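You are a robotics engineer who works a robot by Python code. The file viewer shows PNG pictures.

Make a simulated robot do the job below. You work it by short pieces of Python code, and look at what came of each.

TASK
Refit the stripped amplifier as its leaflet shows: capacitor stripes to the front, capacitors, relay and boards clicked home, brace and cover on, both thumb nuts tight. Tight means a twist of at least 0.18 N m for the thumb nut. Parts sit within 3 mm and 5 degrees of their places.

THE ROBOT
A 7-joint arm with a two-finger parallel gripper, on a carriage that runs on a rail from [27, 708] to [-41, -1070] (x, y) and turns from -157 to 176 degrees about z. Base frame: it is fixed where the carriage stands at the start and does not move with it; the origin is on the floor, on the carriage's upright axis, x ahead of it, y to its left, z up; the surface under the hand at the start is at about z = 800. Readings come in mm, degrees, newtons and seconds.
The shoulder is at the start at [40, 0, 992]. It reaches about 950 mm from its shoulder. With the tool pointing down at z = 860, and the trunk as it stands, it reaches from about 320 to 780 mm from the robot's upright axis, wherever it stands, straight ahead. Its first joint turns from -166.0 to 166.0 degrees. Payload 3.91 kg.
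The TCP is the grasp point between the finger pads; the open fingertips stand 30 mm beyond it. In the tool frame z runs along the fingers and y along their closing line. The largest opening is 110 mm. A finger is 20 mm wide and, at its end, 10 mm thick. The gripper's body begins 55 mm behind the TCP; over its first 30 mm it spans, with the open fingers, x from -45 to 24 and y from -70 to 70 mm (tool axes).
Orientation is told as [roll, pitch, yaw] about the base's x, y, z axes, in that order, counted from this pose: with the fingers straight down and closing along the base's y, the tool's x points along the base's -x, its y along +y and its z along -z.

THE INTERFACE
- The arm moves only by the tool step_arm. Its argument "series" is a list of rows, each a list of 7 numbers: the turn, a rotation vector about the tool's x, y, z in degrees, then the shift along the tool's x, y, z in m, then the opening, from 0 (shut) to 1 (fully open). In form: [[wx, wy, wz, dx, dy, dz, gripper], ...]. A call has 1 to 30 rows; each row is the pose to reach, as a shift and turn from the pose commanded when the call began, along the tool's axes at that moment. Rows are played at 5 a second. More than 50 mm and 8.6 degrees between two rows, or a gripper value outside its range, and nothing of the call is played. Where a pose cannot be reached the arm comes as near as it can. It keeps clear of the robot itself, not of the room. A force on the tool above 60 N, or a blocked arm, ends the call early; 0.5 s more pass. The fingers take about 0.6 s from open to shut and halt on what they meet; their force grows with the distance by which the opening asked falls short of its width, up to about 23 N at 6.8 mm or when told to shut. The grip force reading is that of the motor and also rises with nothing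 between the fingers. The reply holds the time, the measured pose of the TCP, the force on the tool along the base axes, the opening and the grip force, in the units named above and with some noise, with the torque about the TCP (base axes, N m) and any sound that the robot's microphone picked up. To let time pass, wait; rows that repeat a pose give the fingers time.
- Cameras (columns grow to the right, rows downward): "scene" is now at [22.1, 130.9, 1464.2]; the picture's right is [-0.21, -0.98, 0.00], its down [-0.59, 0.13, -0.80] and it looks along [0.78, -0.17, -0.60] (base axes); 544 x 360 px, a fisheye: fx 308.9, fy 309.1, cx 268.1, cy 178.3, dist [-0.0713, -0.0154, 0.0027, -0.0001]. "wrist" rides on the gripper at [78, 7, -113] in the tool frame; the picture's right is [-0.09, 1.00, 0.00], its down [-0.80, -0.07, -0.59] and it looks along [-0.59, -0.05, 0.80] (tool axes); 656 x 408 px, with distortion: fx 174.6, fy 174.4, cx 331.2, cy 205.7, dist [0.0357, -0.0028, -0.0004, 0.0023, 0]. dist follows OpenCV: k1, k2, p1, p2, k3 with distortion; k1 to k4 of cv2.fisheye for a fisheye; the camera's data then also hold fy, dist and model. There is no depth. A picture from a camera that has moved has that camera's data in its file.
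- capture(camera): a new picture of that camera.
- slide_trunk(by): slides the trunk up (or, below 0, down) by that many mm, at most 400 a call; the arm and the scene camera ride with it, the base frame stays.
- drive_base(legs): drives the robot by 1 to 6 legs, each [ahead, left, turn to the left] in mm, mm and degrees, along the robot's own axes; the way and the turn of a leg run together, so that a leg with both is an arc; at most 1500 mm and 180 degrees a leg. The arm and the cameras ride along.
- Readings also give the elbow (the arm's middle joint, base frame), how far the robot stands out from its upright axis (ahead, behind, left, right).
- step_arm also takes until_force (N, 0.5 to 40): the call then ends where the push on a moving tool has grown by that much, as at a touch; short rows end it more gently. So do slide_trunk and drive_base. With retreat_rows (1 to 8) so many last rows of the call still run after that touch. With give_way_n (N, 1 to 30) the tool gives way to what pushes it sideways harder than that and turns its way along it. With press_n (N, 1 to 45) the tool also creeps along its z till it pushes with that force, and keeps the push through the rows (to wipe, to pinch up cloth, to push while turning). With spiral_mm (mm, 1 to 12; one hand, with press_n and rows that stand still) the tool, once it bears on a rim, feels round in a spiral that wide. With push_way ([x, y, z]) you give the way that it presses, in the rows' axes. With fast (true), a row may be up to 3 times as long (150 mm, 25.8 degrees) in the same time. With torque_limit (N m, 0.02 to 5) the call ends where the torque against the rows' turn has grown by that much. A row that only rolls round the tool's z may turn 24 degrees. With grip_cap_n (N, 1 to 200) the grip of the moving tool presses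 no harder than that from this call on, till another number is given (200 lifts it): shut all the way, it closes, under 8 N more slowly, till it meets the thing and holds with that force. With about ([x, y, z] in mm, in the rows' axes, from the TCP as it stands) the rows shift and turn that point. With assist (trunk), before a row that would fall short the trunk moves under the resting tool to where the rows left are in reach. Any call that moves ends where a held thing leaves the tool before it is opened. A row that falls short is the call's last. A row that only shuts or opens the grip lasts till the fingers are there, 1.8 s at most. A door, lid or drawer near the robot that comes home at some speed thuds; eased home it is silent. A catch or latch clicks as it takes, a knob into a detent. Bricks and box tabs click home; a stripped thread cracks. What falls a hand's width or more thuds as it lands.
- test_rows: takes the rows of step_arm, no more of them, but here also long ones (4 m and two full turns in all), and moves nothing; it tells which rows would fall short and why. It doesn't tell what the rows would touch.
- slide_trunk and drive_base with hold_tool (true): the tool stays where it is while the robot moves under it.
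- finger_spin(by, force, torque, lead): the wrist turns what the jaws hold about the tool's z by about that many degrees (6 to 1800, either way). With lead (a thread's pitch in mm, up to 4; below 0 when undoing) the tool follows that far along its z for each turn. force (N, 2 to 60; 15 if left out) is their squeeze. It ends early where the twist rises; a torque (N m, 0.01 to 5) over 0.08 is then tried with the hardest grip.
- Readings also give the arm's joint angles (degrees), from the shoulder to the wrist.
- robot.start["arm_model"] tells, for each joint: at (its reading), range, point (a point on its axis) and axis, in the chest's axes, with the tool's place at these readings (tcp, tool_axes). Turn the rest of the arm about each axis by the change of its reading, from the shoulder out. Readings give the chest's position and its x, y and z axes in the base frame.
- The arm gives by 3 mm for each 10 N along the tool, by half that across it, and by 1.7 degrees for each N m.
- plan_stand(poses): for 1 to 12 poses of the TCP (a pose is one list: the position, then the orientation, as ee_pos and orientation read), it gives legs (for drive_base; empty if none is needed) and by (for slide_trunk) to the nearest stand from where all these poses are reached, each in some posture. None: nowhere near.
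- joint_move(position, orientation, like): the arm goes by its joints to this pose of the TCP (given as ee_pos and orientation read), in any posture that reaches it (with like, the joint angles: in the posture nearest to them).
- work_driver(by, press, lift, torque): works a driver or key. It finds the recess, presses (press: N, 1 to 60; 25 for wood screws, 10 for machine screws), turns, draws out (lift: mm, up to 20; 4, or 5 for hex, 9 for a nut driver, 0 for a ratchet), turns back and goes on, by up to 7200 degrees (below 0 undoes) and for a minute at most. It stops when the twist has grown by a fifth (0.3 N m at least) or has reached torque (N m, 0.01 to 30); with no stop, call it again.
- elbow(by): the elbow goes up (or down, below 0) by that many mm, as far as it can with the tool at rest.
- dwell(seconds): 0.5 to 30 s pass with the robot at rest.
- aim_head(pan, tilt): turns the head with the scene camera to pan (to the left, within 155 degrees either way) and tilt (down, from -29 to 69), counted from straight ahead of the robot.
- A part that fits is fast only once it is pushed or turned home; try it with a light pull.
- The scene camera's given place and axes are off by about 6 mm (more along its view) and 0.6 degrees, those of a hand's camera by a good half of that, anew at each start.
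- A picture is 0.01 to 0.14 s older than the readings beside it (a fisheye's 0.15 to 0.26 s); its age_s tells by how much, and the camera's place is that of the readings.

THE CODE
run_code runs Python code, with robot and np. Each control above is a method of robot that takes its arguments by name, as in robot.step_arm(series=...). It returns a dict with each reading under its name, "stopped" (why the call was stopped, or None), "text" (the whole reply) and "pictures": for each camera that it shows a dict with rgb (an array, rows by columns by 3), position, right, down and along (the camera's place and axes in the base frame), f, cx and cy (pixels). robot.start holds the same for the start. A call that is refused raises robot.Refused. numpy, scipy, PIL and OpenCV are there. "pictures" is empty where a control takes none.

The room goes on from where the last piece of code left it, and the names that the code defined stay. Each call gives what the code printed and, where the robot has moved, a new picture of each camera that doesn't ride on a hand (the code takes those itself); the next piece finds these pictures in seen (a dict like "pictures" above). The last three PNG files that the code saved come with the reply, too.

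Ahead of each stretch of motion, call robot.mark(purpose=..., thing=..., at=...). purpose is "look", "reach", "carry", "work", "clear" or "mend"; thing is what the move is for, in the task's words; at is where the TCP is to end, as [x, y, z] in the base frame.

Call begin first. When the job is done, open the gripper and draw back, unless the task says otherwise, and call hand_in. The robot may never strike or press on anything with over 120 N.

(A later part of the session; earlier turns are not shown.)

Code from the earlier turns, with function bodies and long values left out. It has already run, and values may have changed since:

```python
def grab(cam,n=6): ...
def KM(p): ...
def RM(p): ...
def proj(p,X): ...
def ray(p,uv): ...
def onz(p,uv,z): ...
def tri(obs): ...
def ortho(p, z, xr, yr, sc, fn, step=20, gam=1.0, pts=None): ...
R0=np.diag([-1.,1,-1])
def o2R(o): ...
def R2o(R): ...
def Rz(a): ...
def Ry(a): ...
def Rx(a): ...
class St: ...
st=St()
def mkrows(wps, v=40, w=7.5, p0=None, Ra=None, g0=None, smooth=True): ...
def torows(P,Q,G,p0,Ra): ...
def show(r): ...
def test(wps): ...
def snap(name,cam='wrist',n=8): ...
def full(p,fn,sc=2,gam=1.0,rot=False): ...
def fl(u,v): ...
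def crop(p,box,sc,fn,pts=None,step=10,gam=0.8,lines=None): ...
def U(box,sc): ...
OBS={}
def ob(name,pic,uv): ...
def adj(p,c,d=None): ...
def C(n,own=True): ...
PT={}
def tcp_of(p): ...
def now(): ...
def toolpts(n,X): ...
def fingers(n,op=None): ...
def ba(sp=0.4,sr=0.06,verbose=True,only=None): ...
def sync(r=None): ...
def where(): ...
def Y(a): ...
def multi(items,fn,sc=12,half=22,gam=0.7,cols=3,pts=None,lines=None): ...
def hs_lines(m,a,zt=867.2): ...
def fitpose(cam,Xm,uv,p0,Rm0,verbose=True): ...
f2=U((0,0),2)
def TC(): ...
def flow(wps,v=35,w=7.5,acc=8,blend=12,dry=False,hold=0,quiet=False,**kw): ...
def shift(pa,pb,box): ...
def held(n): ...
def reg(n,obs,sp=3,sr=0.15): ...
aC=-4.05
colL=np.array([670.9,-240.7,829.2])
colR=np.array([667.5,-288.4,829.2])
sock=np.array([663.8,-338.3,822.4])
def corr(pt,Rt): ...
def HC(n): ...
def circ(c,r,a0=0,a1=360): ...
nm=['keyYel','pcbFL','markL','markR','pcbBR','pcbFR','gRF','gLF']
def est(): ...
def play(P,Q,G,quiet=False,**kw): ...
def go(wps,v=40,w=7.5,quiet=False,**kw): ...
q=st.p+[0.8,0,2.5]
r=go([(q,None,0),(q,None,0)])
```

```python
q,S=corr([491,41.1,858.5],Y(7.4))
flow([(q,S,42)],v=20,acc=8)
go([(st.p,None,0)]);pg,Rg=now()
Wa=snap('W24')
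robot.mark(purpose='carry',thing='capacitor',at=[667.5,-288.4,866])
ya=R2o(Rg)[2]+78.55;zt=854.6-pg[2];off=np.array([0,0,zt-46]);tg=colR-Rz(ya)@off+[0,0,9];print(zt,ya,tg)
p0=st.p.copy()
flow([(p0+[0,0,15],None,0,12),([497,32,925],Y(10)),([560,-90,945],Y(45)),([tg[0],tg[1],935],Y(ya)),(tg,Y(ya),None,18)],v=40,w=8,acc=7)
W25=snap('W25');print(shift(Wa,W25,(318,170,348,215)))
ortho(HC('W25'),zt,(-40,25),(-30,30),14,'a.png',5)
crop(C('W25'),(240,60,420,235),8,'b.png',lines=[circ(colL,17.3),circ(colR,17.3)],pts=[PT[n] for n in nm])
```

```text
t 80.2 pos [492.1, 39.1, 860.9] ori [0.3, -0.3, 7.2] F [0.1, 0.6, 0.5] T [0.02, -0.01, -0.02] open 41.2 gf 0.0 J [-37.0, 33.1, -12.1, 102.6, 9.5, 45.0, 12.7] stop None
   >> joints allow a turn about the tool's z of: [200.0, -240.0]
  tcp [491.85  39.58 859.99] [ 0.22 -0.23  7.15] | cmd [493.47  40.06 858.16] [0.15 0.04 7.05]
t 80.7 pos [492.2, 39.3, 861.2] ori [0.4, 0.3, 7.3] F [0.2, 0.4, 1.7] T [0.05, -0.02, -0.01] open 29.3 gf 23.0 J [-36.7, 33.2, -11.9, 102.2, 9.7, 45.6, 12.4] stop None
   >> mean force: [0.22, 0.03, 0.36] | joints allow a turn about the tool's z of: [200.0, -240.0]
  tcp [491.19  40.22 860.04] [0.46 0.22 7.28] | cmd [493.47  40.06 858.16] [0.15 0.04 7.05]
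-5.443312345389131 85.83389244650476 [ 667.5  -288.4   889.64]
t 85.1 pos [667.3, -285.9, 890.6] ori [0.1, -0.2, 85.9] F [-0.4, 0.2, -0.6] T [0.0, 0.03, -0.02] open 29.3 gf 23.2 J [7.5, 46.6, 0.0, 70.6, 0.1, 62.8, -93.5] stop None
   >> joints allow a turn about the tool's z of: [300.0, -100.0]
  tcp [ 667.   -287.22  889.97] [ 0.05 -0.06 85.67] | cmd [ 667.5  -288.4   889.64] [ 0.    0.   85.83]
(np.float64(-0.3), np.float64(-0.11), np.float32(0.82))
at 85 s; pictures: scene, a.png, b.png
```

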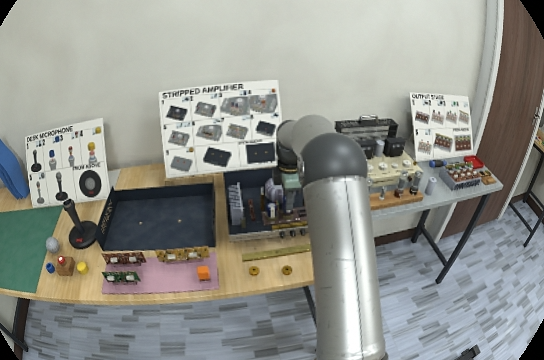

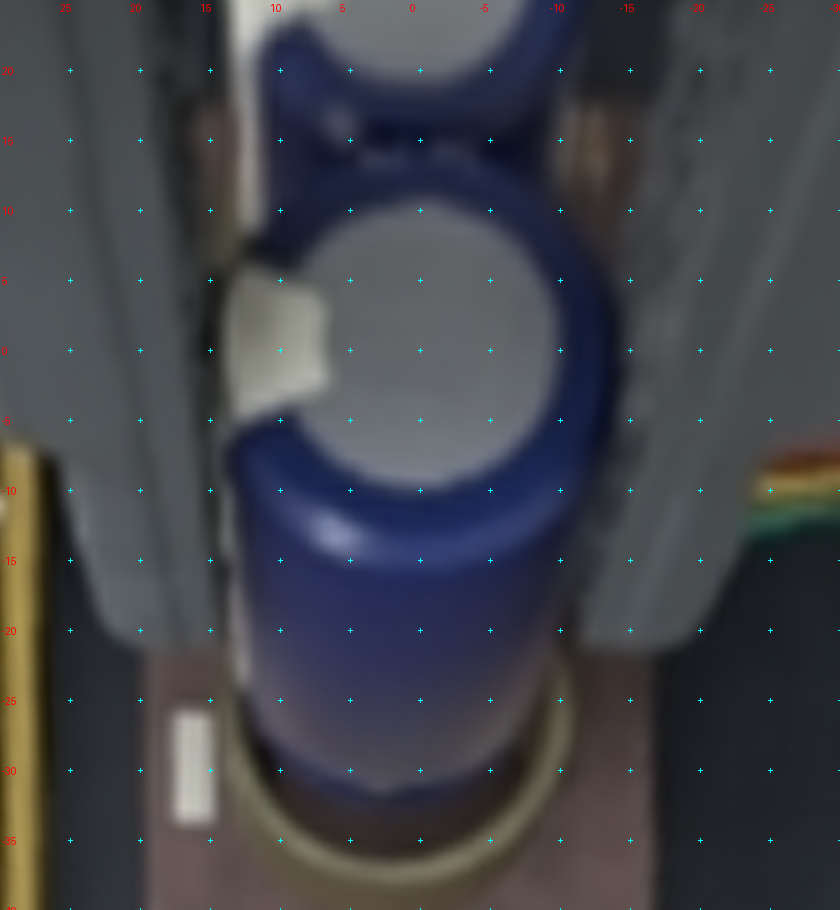

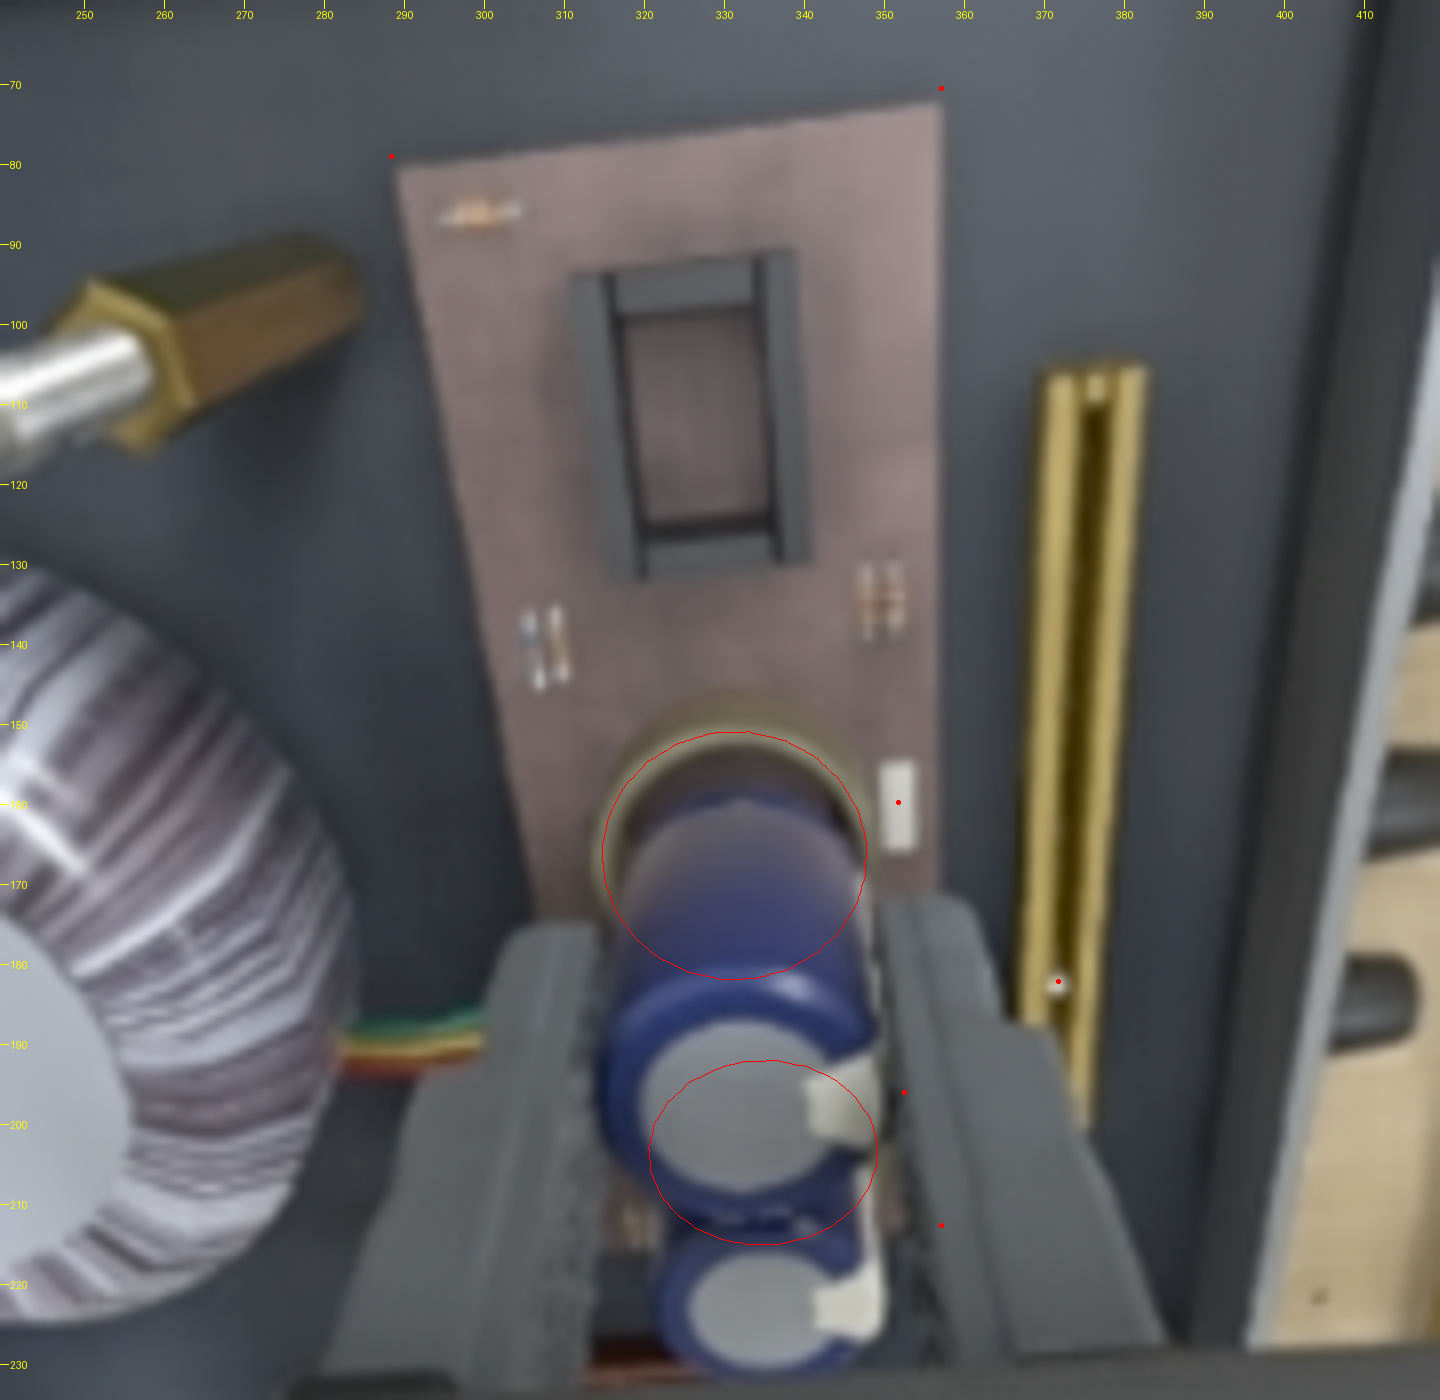

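```python
robot.mark(purpose='work',thing='capacitor',at=[667.5,-288.4,868])
q=st.p+[0.2,-0.5,0]
r=go([([q[0],q[1],873],None,None,4)],until_force=8)
def press(n,rows=7):
    r=go([(st.p,None)]*rows,press_n=n);p,R=now();st.p=np.array([st.p[0],st.p[1],p[2]-0.58*r['ft_force'][2]]);return r
if now()[0][2]<876: r=press(24)
```

```text
t 86.5 pos [667.2, -287.3, 875.2] ori [-0.4, -0.1, 85.8] F [2.6, -1.1, 3.0] T [-0.03, -0.12, 0.04] open 29.3 gf 23.2 J [7.7, 47.5, 0.1, 71.5, 0.0, 60.7, -93.5] stop None
   >> joints allow a turn about the tool's z of: [300.0, -100.0]
  tcp [ 668.02 -288.86  874.97] [-0.32 -0.02 85.67] | cmd [ 667.7 -288.9  873. ] [ 0.    0.   85.83]
t 88.0 pos [666.3, -286.7, 868.7] ori [-0.4, -0.1, 85.7] F [0.0, 0.2, 23.7] T [0.01, 0.07, 0.01] open 29.3 gf 22.2 J [7.7, 48.2, 0.2, 71.6, -0.1, 59.9, -93.4] stop None
   >> mean force: [1.15, -0.38, 15.51] | joints allow a turn about the tool's z of: [300.0, -100.0] | heard: snap
  tcp [ 666.11 -288.82  866.58] [-0.35  0.12 85.71] | cmd [ 667.7 -288.9  873. ] [ 0.    0.   85.83]
at 88 s; pictures: scene
```

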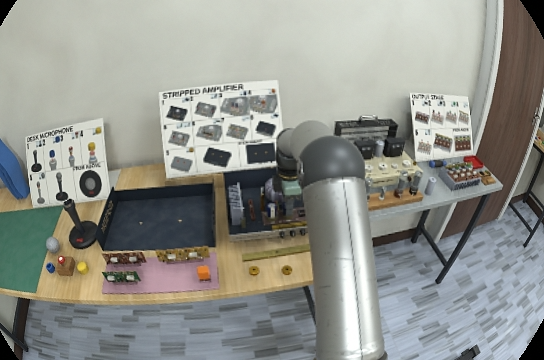

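```python
def pull(extra=3.8):
    z=0.58*st.last['ft_force'][2]+extra;q=st.p+[0,0,z]
    return go([(q,None,0,6),(q,None,0)])
r=pull()
rc=[489,-14,828]
bk=multi([(C(n),rc) for n in('W0','W23','W24','W15','W16','W17')],'a.png',sc=7,half=38,cols=3,gam=0.8)
```

```text
t 89.0 pos [667.3, -287.3, 870.0] ori [0.0, -0.1, 85.7] F [0.6, -0.4, -9.1] T [-0.01, -0.09, -0.02] open 29.2 gf 23.3 J [7.8, 48.1, 0.3, 71.4, -0.2, 60.6, -93.4] stop None
   >> joints allow a turn about the tool's z of: [300.0, -100.0]
  tcp [ 668.2  -288.92  869.28] [ 0.08 -0.06 85.62] | cmd [ 667.7  -288.9   870.38] [ 0.    0.   85.83]
at 89 s; pictures: scene, a.png
```

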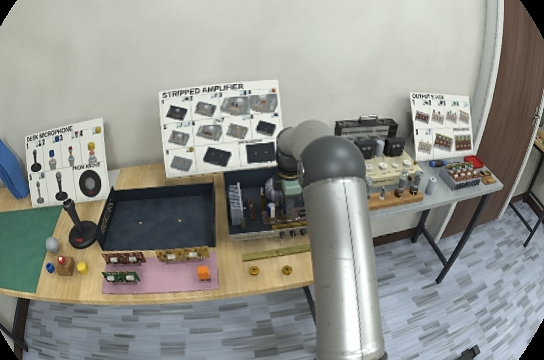

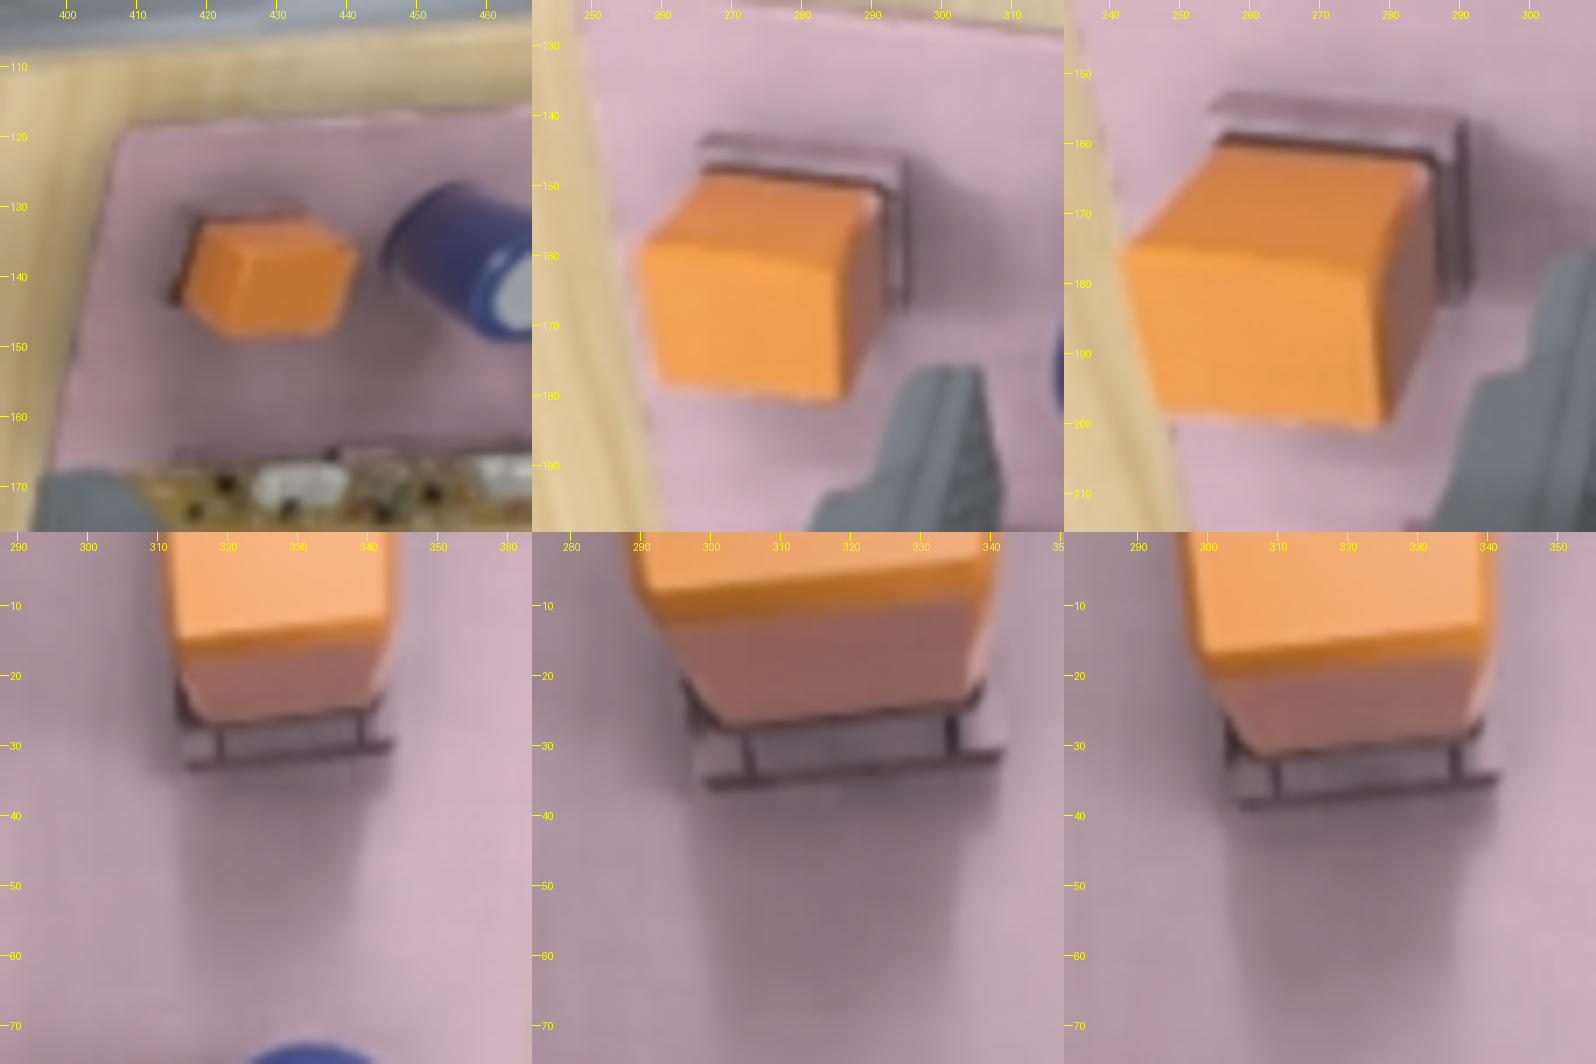

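```python
for n,q in dict(W0=(331,331),W23=(836,400),W24=(1380,426),W15=(180,638),W16=(651,590),W17=(1205,651)).items(): ob('relBL',n,bk(*q))
for n,q in dict(W0=(350,255),W23=(834,271),W24=(1364,274),W15=(385,617),W16=(979,557),W17=(1479,623)).items(): ob('relFL',n,bk(*q))
for n,q in dict(W0=(251,259),W23=(643,252),W24=(1126,256)).items(): ob('relFR',n,bk(*q))
for n,q in dict(W0=(237,334),W23=(665,382),W24=(1162,409)).items(): ob('relBR',n,bk(*q))
for k in('relBL','relFL','relFR','relBR'): print(k,*tri([(C(n),uv) for n,uv in OBS[k].items()]))
W26=snap('W26');print(shift(W25,W26,(318,170,348,210)))
crop(C('W26'),(240,60,420,235),8,'b.png',lines=[circ([colL[0],colL[1],862],10.2),circ([colR[0],colR[1],862],10.2),circ(colR,17.3)],pts=[PT[n] for n in nm])
```

```text
relBL [498.71  -4.66 849.98] [[0.2, -0.6], [0.8, 0.0], [-0.8, 0.2], [-0.2, 1.6], [-1.6, -0.9], [-0.3, -2.3]]
relFL [479.32  -3.87 848.4 ] [[0.7, -0.9], [0.0, -0.3], [-0.6, 0.2], [-1.0, 1.7], [-1.9, -0.8], [-0.4, -2.3]]
relFR [478.69 -29.26 848.16] [[-0.1, -0.4], [0.3, 0.2], [-0.1, 0.7]]
relBR [497.36 -29.24 850.15] [[-0.1, -0.4], [0.4, 0.3], [-0.2, 0.4]]
(np.float64(0.03), np.float64(0.05), np.float32(0.99))
at 89 s; pictures: b.png
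```

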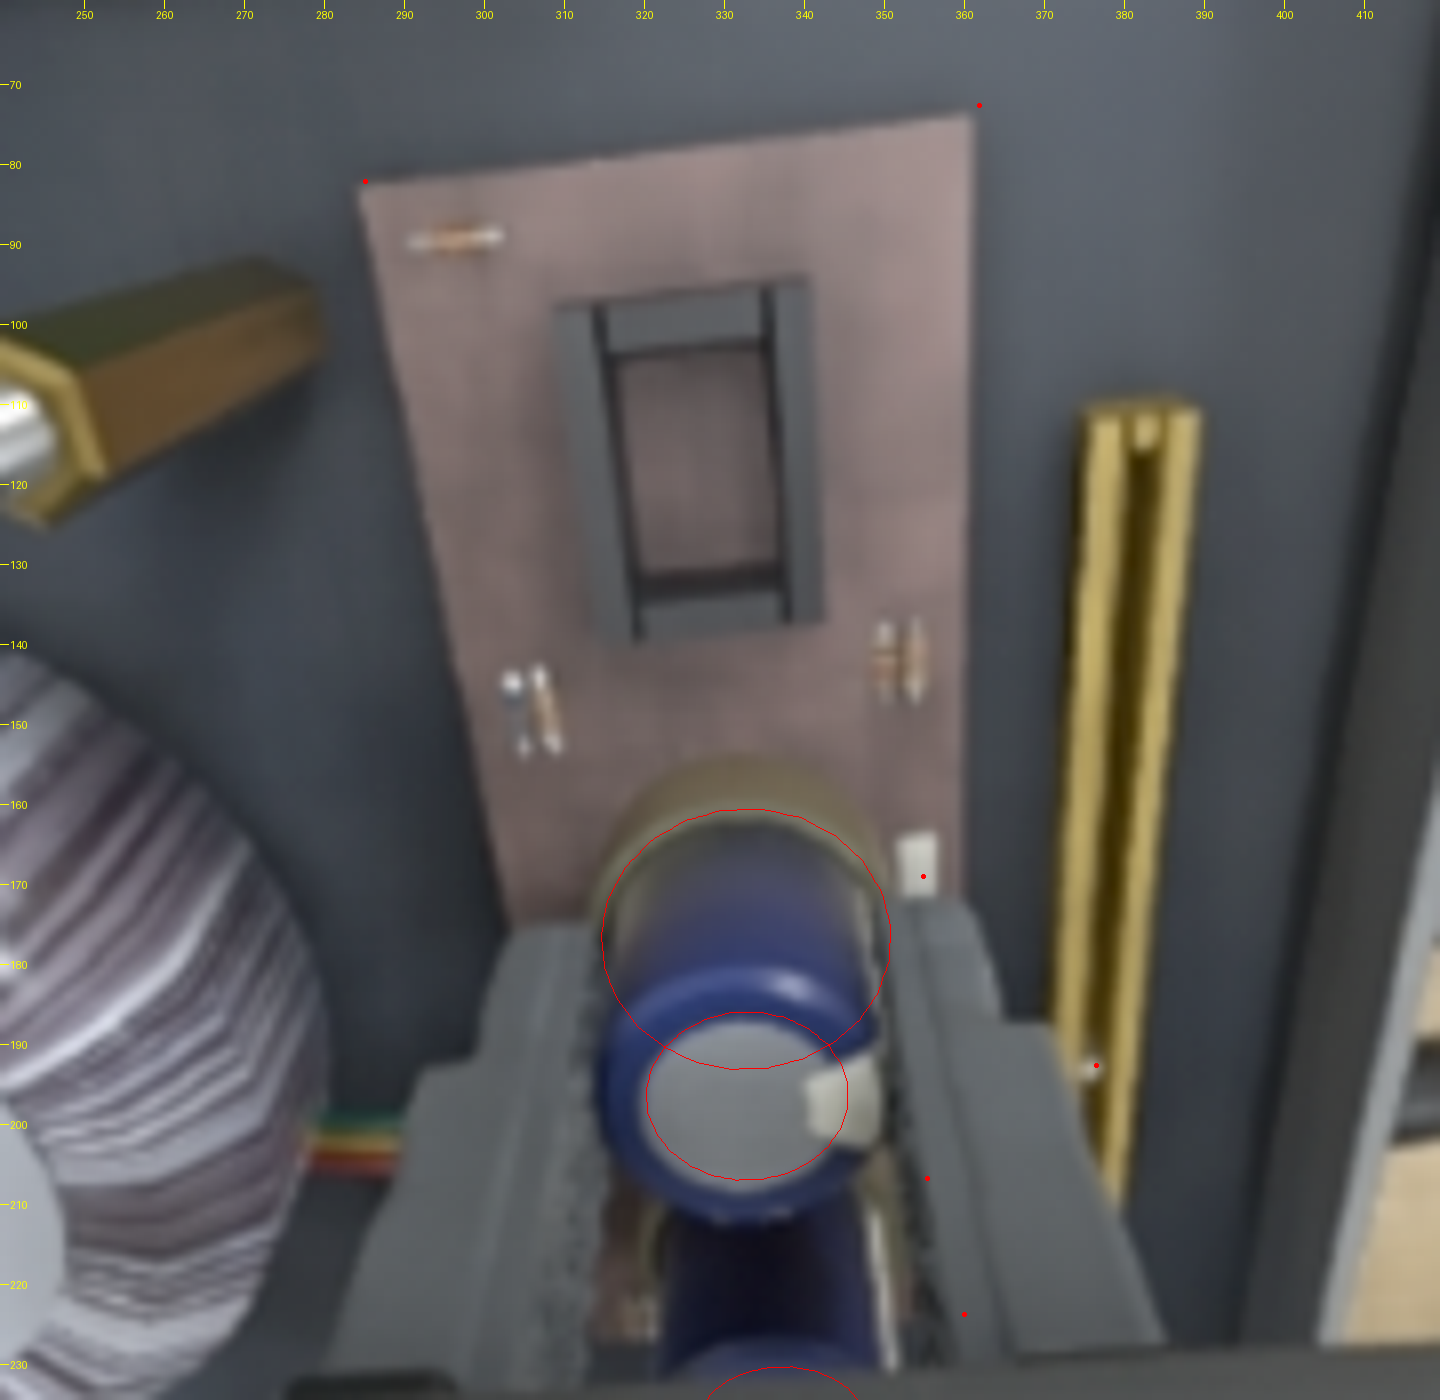

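```python
robot.mark(purpose='clear',thing='capacitor',at=[667,-288,925])
go([(st.p+[0,0,-2],None,40)],quiet=True)
robot.mark(purpose='reach',thing='relay',at=[488.5,-16.7,857])
flow([([667,-288,922],None,40),([560,-110,928],Y(87),38),([488.5,-16.7,915],Y(87.8),38),([488.5,-16.7,890],Y(87.8),38)],v=45,acc=10)
W27=snap('W27');S27=snap('S27','scene');full(W27,'w.png',2,0.8);ortho(C('W27'),849,(460,520),(-65,10),12,'a.png',5)
crop(S27,(215,160,360,255),9,'b.png')
```

```text
tcp [ 665.76 -287.63  872.44] [ 0.04 -0.11 85.65] | cmd [ 667.7  -288.9   868.38] [ 0.    0.   85.83]
t 92.9 pos [486.0, -14.6, 893.7] ori [0.1, 0.0, 87.6] F [0.2, -0.3, 0.6] T [-0.01, -0.01, -0.01] open 37.3 gf 0.0 J [-17.8, 26.4, 6.0, 107.0, -3.6, 46.8, -62.3] stop None
   >> joints allow a turn about the tool's z of: [290.0, -160.0]
  tcp [486.16 -15.84 894.53] [-0.    0.05 87.69] | cmd [488.5 -16.7 890. ] [ 0.   0.  87.8]
at 93 s; pictures: scene, w.png, a.png, b.png
```

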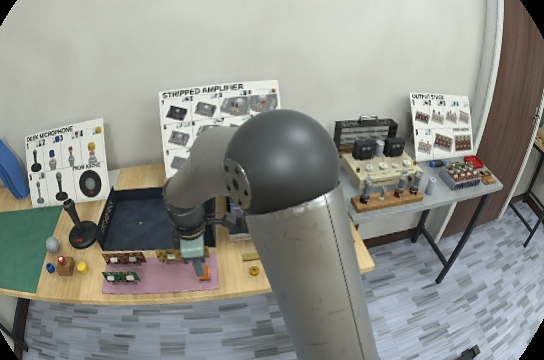

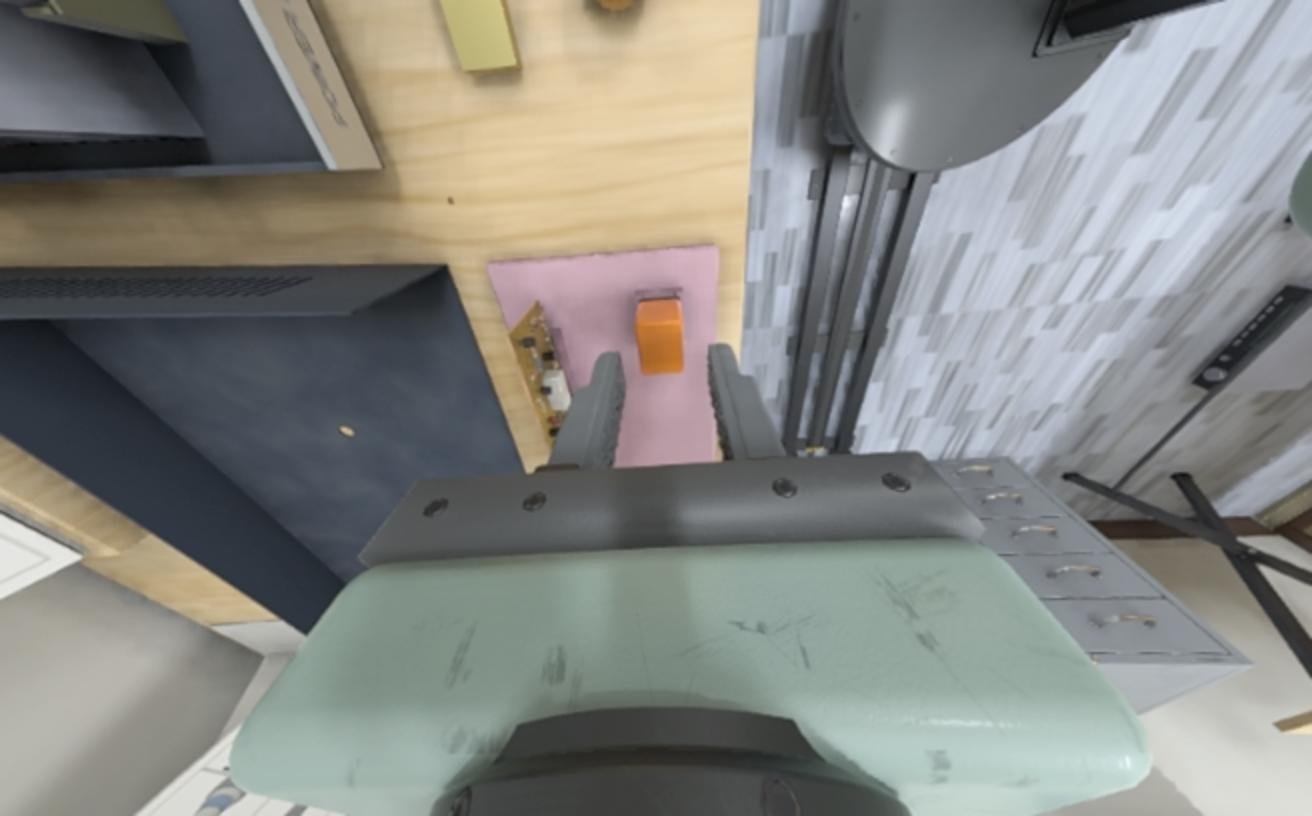

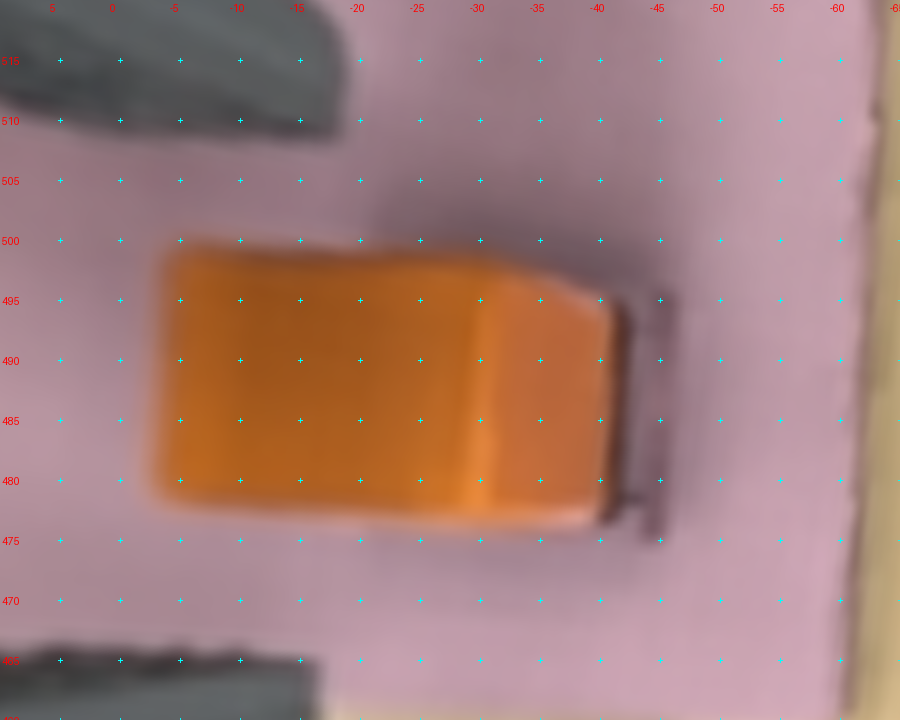

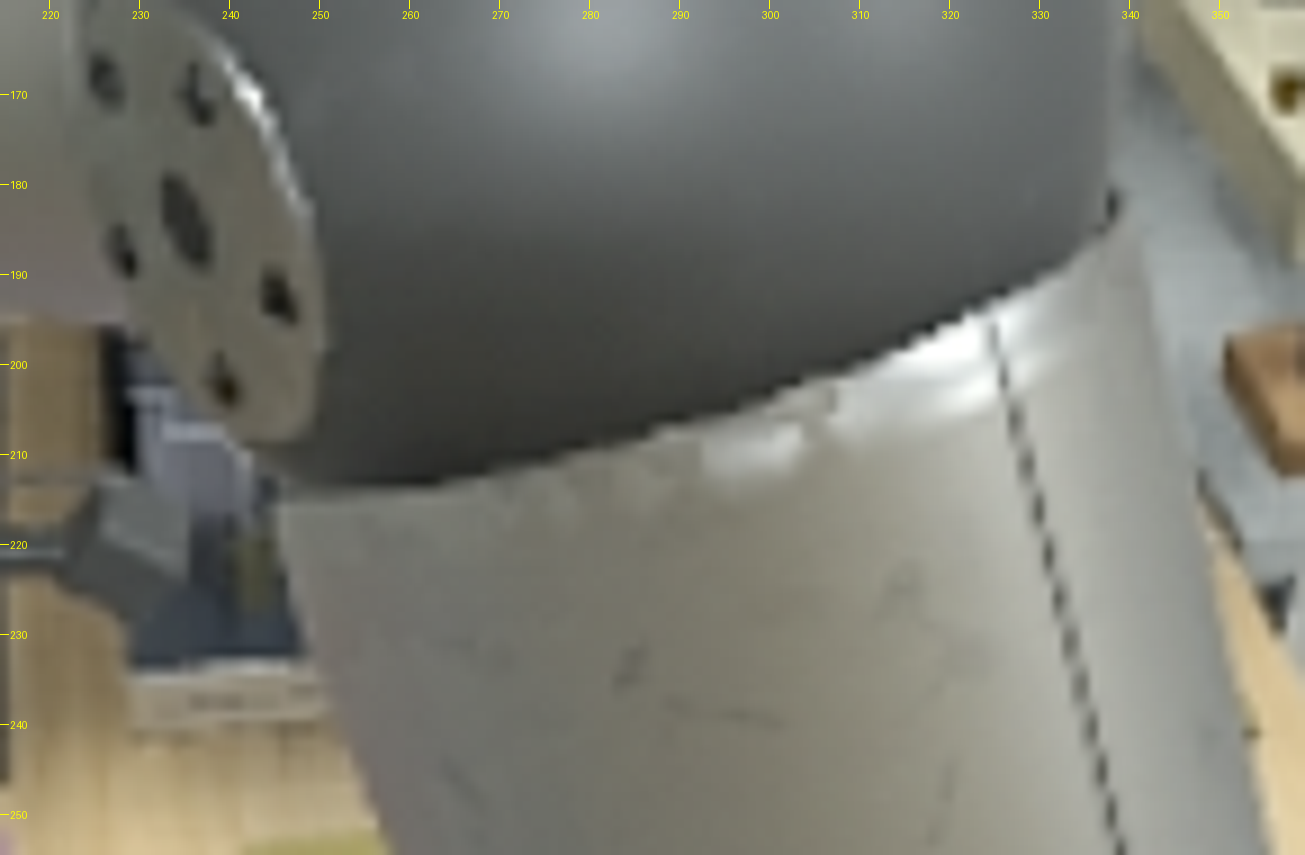

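```python
st.p[2]+=4
q,S=corr([488.2,-16.8,857],Y(87.8));q[0]-=0.7
flow([(q,S,36)],v=20,acc=8)
go([(st.p,None,0)]);pg,Rg=now()
Wa=snap('W28')
robot.mark(purpose='carry',thing='relay',at=[663.8,-338.3,863])
ya=90+aC;zt=849-pg[2];off=np.array([0,0,zt-41]);tg=sock-Rz(ya)@off+[0,0,10];print(zt,ya,tg)
p0=st.p.copy()
flow([(p0+[0,0,25],None,0,10),([490,-22,925],Y(87.5)),([580,-200,948],Y(87)),([tg[0],tg[1],940],Y(ya)),(tg,Y(ya),None,18)],v=42,w=8,acc=7)
W29=snap('W29');print(shift(Wa,W29,(318,170,348,205)))
ortho(HC('W29'),zt,(-45,25),(-30,30),14,'a.png',5)
def rect(c,a,hx,hy): return np.array(c,float)+np.array([[hx,hy,0],[hx,-hy,0],[-hx,-hy,0],[-hx,hy,0],[hx,hy,0]])@Rz(a).T
nm+=['keyGreen']
crop(C('W29'),(240,40,420,235),7,'b.png',lines=[rect(sock,aC,12,15)],pts=[PT[n] for n in nm])
```

```text
t 94.1 pos [487.7, -13.3, 856.5] ori [0.1, 0.0, 87.6] F [0.9, -0.1, -0.2] T [-0.01, 0.03, 0.01] open 37.3 gf 0.0 J [-19.3, 30.0, 4.0, 108.0, -2.9, 42.0, -63.0] stop None
   >> joints allow a turn about the tool's z of: [290.0, -160.0]
  tcp [487.8  -15.09 856.33] [ 0.02  0.12 87.61] | cmd [489.88 -17.7  856.64] [ 0.   -0.05 87.91]
t 94.7 pos [487.8, -13.3, 856.3] ori [-0.1, 0.0, 88.0] F [0.4, -0.4, 0.2] T [-0.01, -0.02, 0.0] open 21.3 gf 22.7 J [-19.2, 30.1, 4.1, 108.0, -3.0, 42.0, -63.4] stop None
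   >> mean force: [0.14, -0.16, 0.22] | joints allow a turn about the tool's z of: [290.0, -160.0]
  tcp [486.66 -15.2  855.36] [ 0.12  0.02 88.09] | cmd [489.88 -17.7  856.64] [ 0.   -0.05 87.91]
-6.357951679057578 85.95 [ 663.8  -338.3   879.76]
t 99.2 pos [662.5, -333.8, 880.8] ori [-0.3, 0.3, 86.3] F [0.5, 0.0, 0.1] T [0.02, -0.03, -0.03] open 21.3 gf 23.0 J [11.3, 47.8, -0.7, 70.1, 0.3, 61.9, -98.3] stop None
   >> joints allow a turn about the tool's z of: [300.0, -100.0]
  tcp [ 661.5  -333.94  879.13] [-0.07  0.35 86.17] | cmd [ 663.8  -338.3   879.76] [ 0.    0.   85.95]
(np.float64(-0.28), np.float64(1.14), np.float32(0.85))
at 99 s; pictures: scene, a.png, b.png
```

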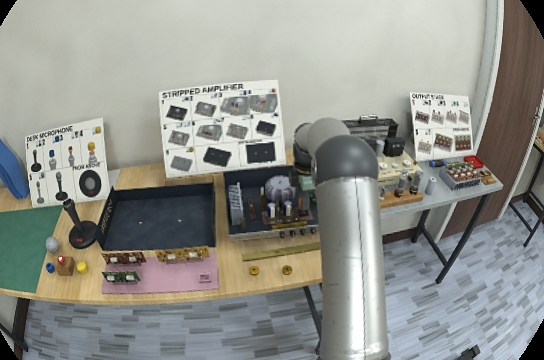

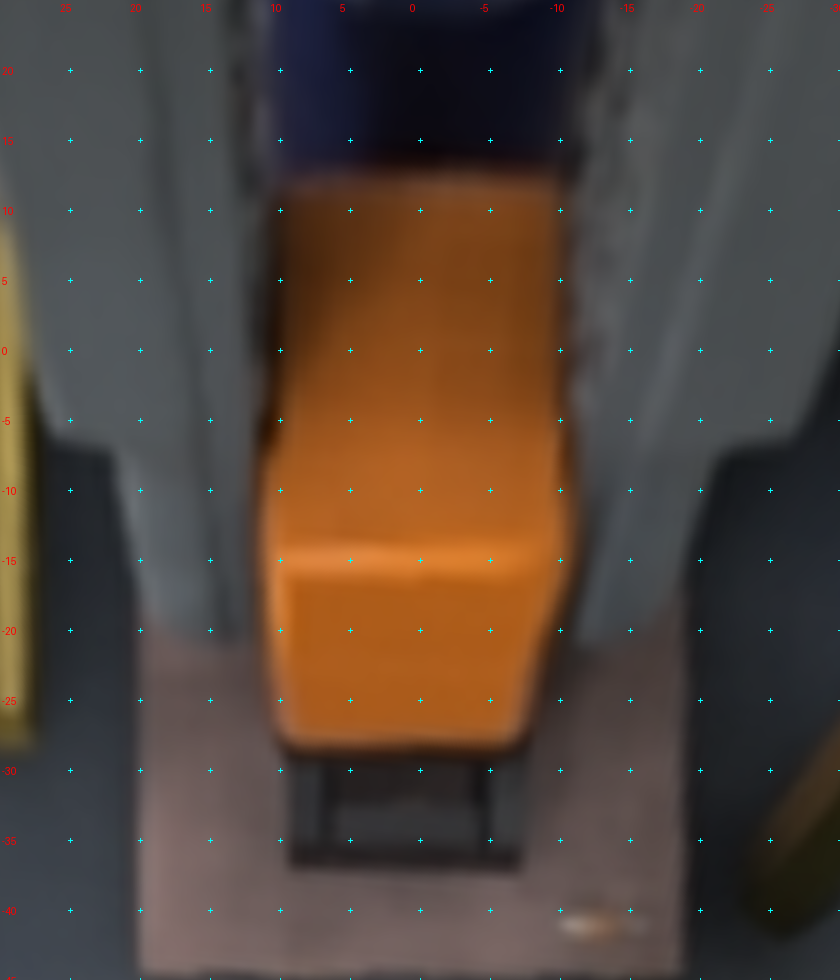

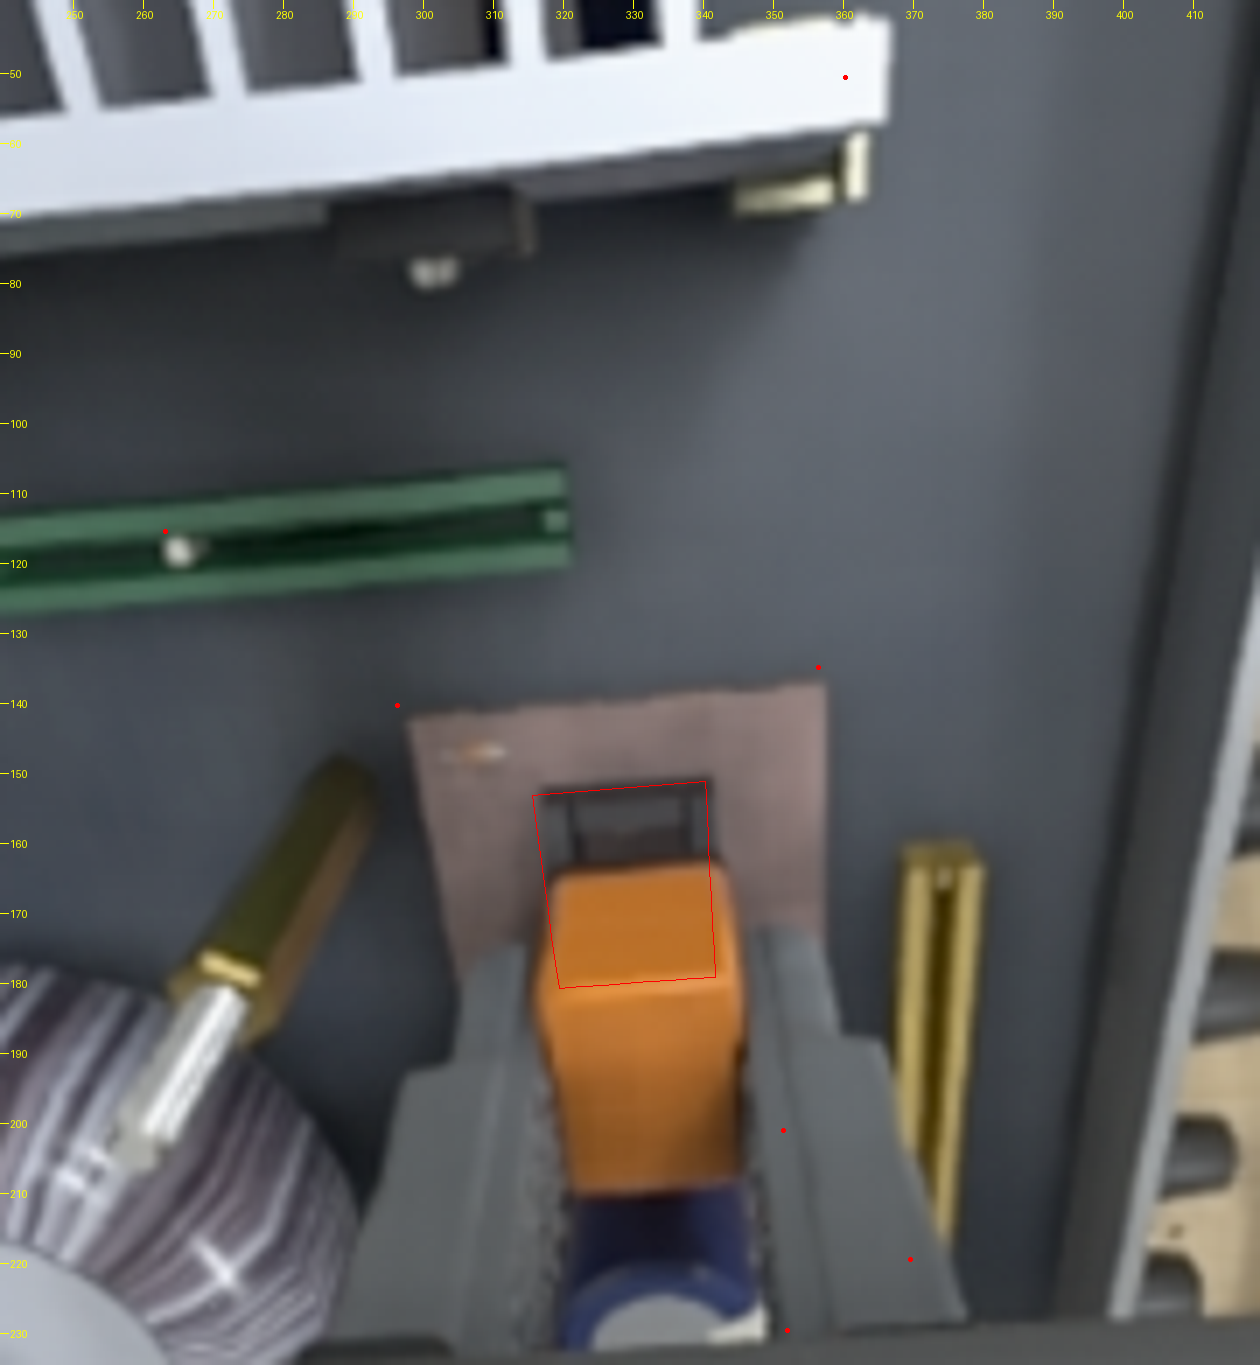

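```python
u25=U((240,60),8);u29=U((240,40),7);u18=U((240,100),8)
for k,q in dict(pcbBR=(396,167),pcbFR=(942,102),markR=(898,806),keyYel=(1057,985),skBR=(570,273),skFR=(794,249),skBL=(609,586),skFL=(812,564),yelR=(1096,387)).items(): ob(k,'W25',u25(*q))
for k,q in dict(pcbBR=(357,186),pcbFR=(973,114),keyYel=(1089,1069),skBR=(554,304),skFR=(807,277),skBL=(599,646),skFL=(825,622),yelR=(1145,433)).items(): ob(k,'W26',u25(*q))
for k,q in dict(pcbBR=(407,719),pcbFR=(826,682),keyGreen=(178,551),yelR=(944,877),grnF=(556,520)).items(): ob(k,'W29',u29(*q))
for k,q in dict(keyYel=(697,160),markR=(423,280),markL=(804,391),pcbFL=(1030,409),yelL=(910,230)).items(): ob(k,'W18',u18(*q))
for k,q in dict(pcbBR=(426.5,327),pcbFR=(410,203.5),spot1=(1030,219),spot2=(882,147),spot3=(722,91.5),keyGreen=(379.5,358),gRF=(160.5,155)).items(): ob(k,'W18',f2(*q))
ba(sp=0.9,sr=0.08,only=('sk','g','key','post','mark','pcb','yel'))
sock=np.mean([PT[k] for k in('skBR','skFR','skBL','skFL')],0);print(sock)
p,R=held('W29');print(p,R2o(R));b=p+R@R0@[-1.5,0,zt-41];print(b,b-sock)
```

```text
calW [-0.03 -0.12 -0.22 -0.29 -1.13  2.2 ] +- [0.07 0.06 0.06 0.27 0.34 0.56] calS [ 0. -0. -0. -0.  0. -0.]
finger err [0.63 0.43] [-0.11  0.18]
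W0 [-0.03 -0.02 -0.01 -0.36  0.25  0.33] rms 0.22 worst relFL 0.8
W1 [-0.02  0.03 -0.02 -1.54  0.16 -0.04] rms 0.16 worst keyGreen 0.34
W10 [ 0.04 -0.    0.04  0.28  0.92 -0.42] rms 0.08 worst covHoleR 0.14
W13 [ 0.03 -0.02 -0.04  0.66  0.47  1.51] rms 0.11 worst pcbBR 0.2
W14 [ 0.01  0.02 -0.04  0.18  0.42 -0.78] rms 0.2 worst pcbFR 0.34
W15 [-0.01  0.    0.02  0.89  0.21 -0.23] rms 0.17 worst relFL 0.4
W16 [-0.   -0.01 -0.    0.66 -0.25  0.11] rms 0.02 worst relBL 0.03
W17 [-0.01 -0.    0.    0.06 -0.71  0.11] rms 0.01 worst relFL 0.02
W18 [0.03 0.01 0.03 0.01 0.19 0.64] rms 0.17 worst pcbFR 0.5
W23 [-0.   -0.    0.01  0.02  0.11  0.45] rms 0.28 worst relBL 0.57
W24 [-0.01 -0.01 -0.    0.59 -0.7   0.08] rms 0.1 worst relBL 0.24
W25 [-0.01  0.    0.01 -0.15 -0.46  0.61] rms 0.09 worst yelR 0.12
W26 [ 0.01  0.02  0.03 -0.86  0.14 -0.52] rms 0.1 worst keyYel 0.15
W29 [-0.03 -0.01 -0.02  0.63 -1.48 -0.17] rms 0.11 worst keyGreen 0.2
W3 [ 0.11  0.02  0.01  0.07 -0.15 -1.12] rms 0.18 worst hsB_f2 0.43
W4 [-0.04  0.01  0.02 -0.14  0.7   0.87] rms 0.25 worst hsB_f4 0.55
W5 [-0.    0.02  0.04 -0.4   0.39 -0.58] rms 0.26 worst hsB_near 0.54
W6 [-0.   -0.05 -0.07 -0.55  0.06 -0.15] rms 0.24 worst hsB_f4 0.5
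W8 [ 0.05 -0.02  0.01 -0.31 -0.56 -0.49] rms 0.23 worst pcbBR 0.46
markL [ 648.   -238.77  814.5 ] [0.3 0.4 0.7]
markR [ 644.63 -286.73  814.48] [0.4 0.4 0.7]
pcbFL [ 644.32 -209.95  813.58] [0.3 0.4 0.7]
pcbFR [ 633.62 -362.29  813.95] [0.4 0.4 0.7]
pcbBL [ 702.71 -213.81  814.42] [0.4 0.4 0.7]
pcbBR [ 691.77 -366.36  814.13] [0.4 0.4 0.7]
keyRed [ 733.99 -188.83  818.22] [0.4 0.4 0.8]
keyGreen [ 713.83 -391.82  818.32] [0.5 0.4 0.7]
keyYel [ 624.18 -257.08  818.19] [0.4 0.4 0.7]
postL [ 713.4  -221.59  902.83] [0.4 0.4 0.7]
gLF [ 649.73 -149.4   844.44] [0.4 0.4 0.7]
gLB [ 787.19 -159.23  844.47] [0.4 0.4 0.7]
gRF [ 630.81 -419.15  844.02] [0.4 0.5 0.7]
skBR [ 675.49 -354.28  814.21] [ 2.3  1.3 19.2]
skFR [ 650.37 -352.31  813.01] [ 0.7  1.6 20.9]
skBL [ 678.03 -321.87  815.8 ] [ 1.5  2.8 10.9]
skFL [ 652.5  -320.14  815.2 ] [ 0.5  2.9 10.9]
yelR [ 618.93 -334.49  821.06] [0.5 0.5 1.7]
[ 664.1  -337.15  814.56]
[ 662.19 -335.48  878.93] [-0.09  0.38 86.15]
[ 662.14 -337.29  831.58] [-1.96 -0.15 17.02]
at 99 s; pictures: none, as the robot has not moved
```

```python
ss=[np.mean([onz(C(n),OBS[k][n],823) for k in('skBR','skFR','skBL','skFL')],0) for n in('W25','W26')];print(ss)
for k in('skBR','skFR','skBL','skFL'): OBS.pop(k)
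sock=np.mean(ss+[[663.6,-338.05,823]],0)
d=sock-b;print(d)
robot.mark(purpose='work',thing='relay',at=[663.6,-336.5,863])
q=st.p+[d[0]+0.3,d[1],0];S=Rz(-0.2)@Ry(-0.3)@st.R
r=go([([q[0],q[1],874],S,None,4),([q[0],q[1],865],None,None,3)],until_force=8)
W30=snap('W30');crop(C('W30'),(240,40,420,235),7,'b.png',lines=[rect(sock,aC,12,15)],pts=[PT[n] for n in nm])
```

```text
[array([ 663.7 , -338.31,  823.  ]), array([ 663.67, -338.55,  823.  ])]
[ 1.52 -1.01 -8.58]
t 100.9 pos [662.9, -334.7, 868.0] ori [0.0, -0.5, 85.6] F [-2.0, 3.5, -0.4] T [0.1, 0.08, -0.01] open 21.3 gf 23.0 J [11.8, 49.0, -0.3, 69.7, 0.8, 61.3, -98.3] stop stopped in row 5: the force on the tool changed by as much as was asked; the commanded pose now lies on the row's line, as far along as the tool got
   >> joints allow a turn about the tool's z of: [300.0, -100.0] | stopped in row 5: the force on the tool changed by as much as was asked; the commanded pose now lies on the row's line, as far along as the tool got
  tcp [ 663.98 -336.98  867.2 ] [ 0.   -0.44 85.71] | cmd [ 665.62 -339.31  867.25] [-0.3  -0.02 85.75]
at 101 s; pictures: scene, b.png
```

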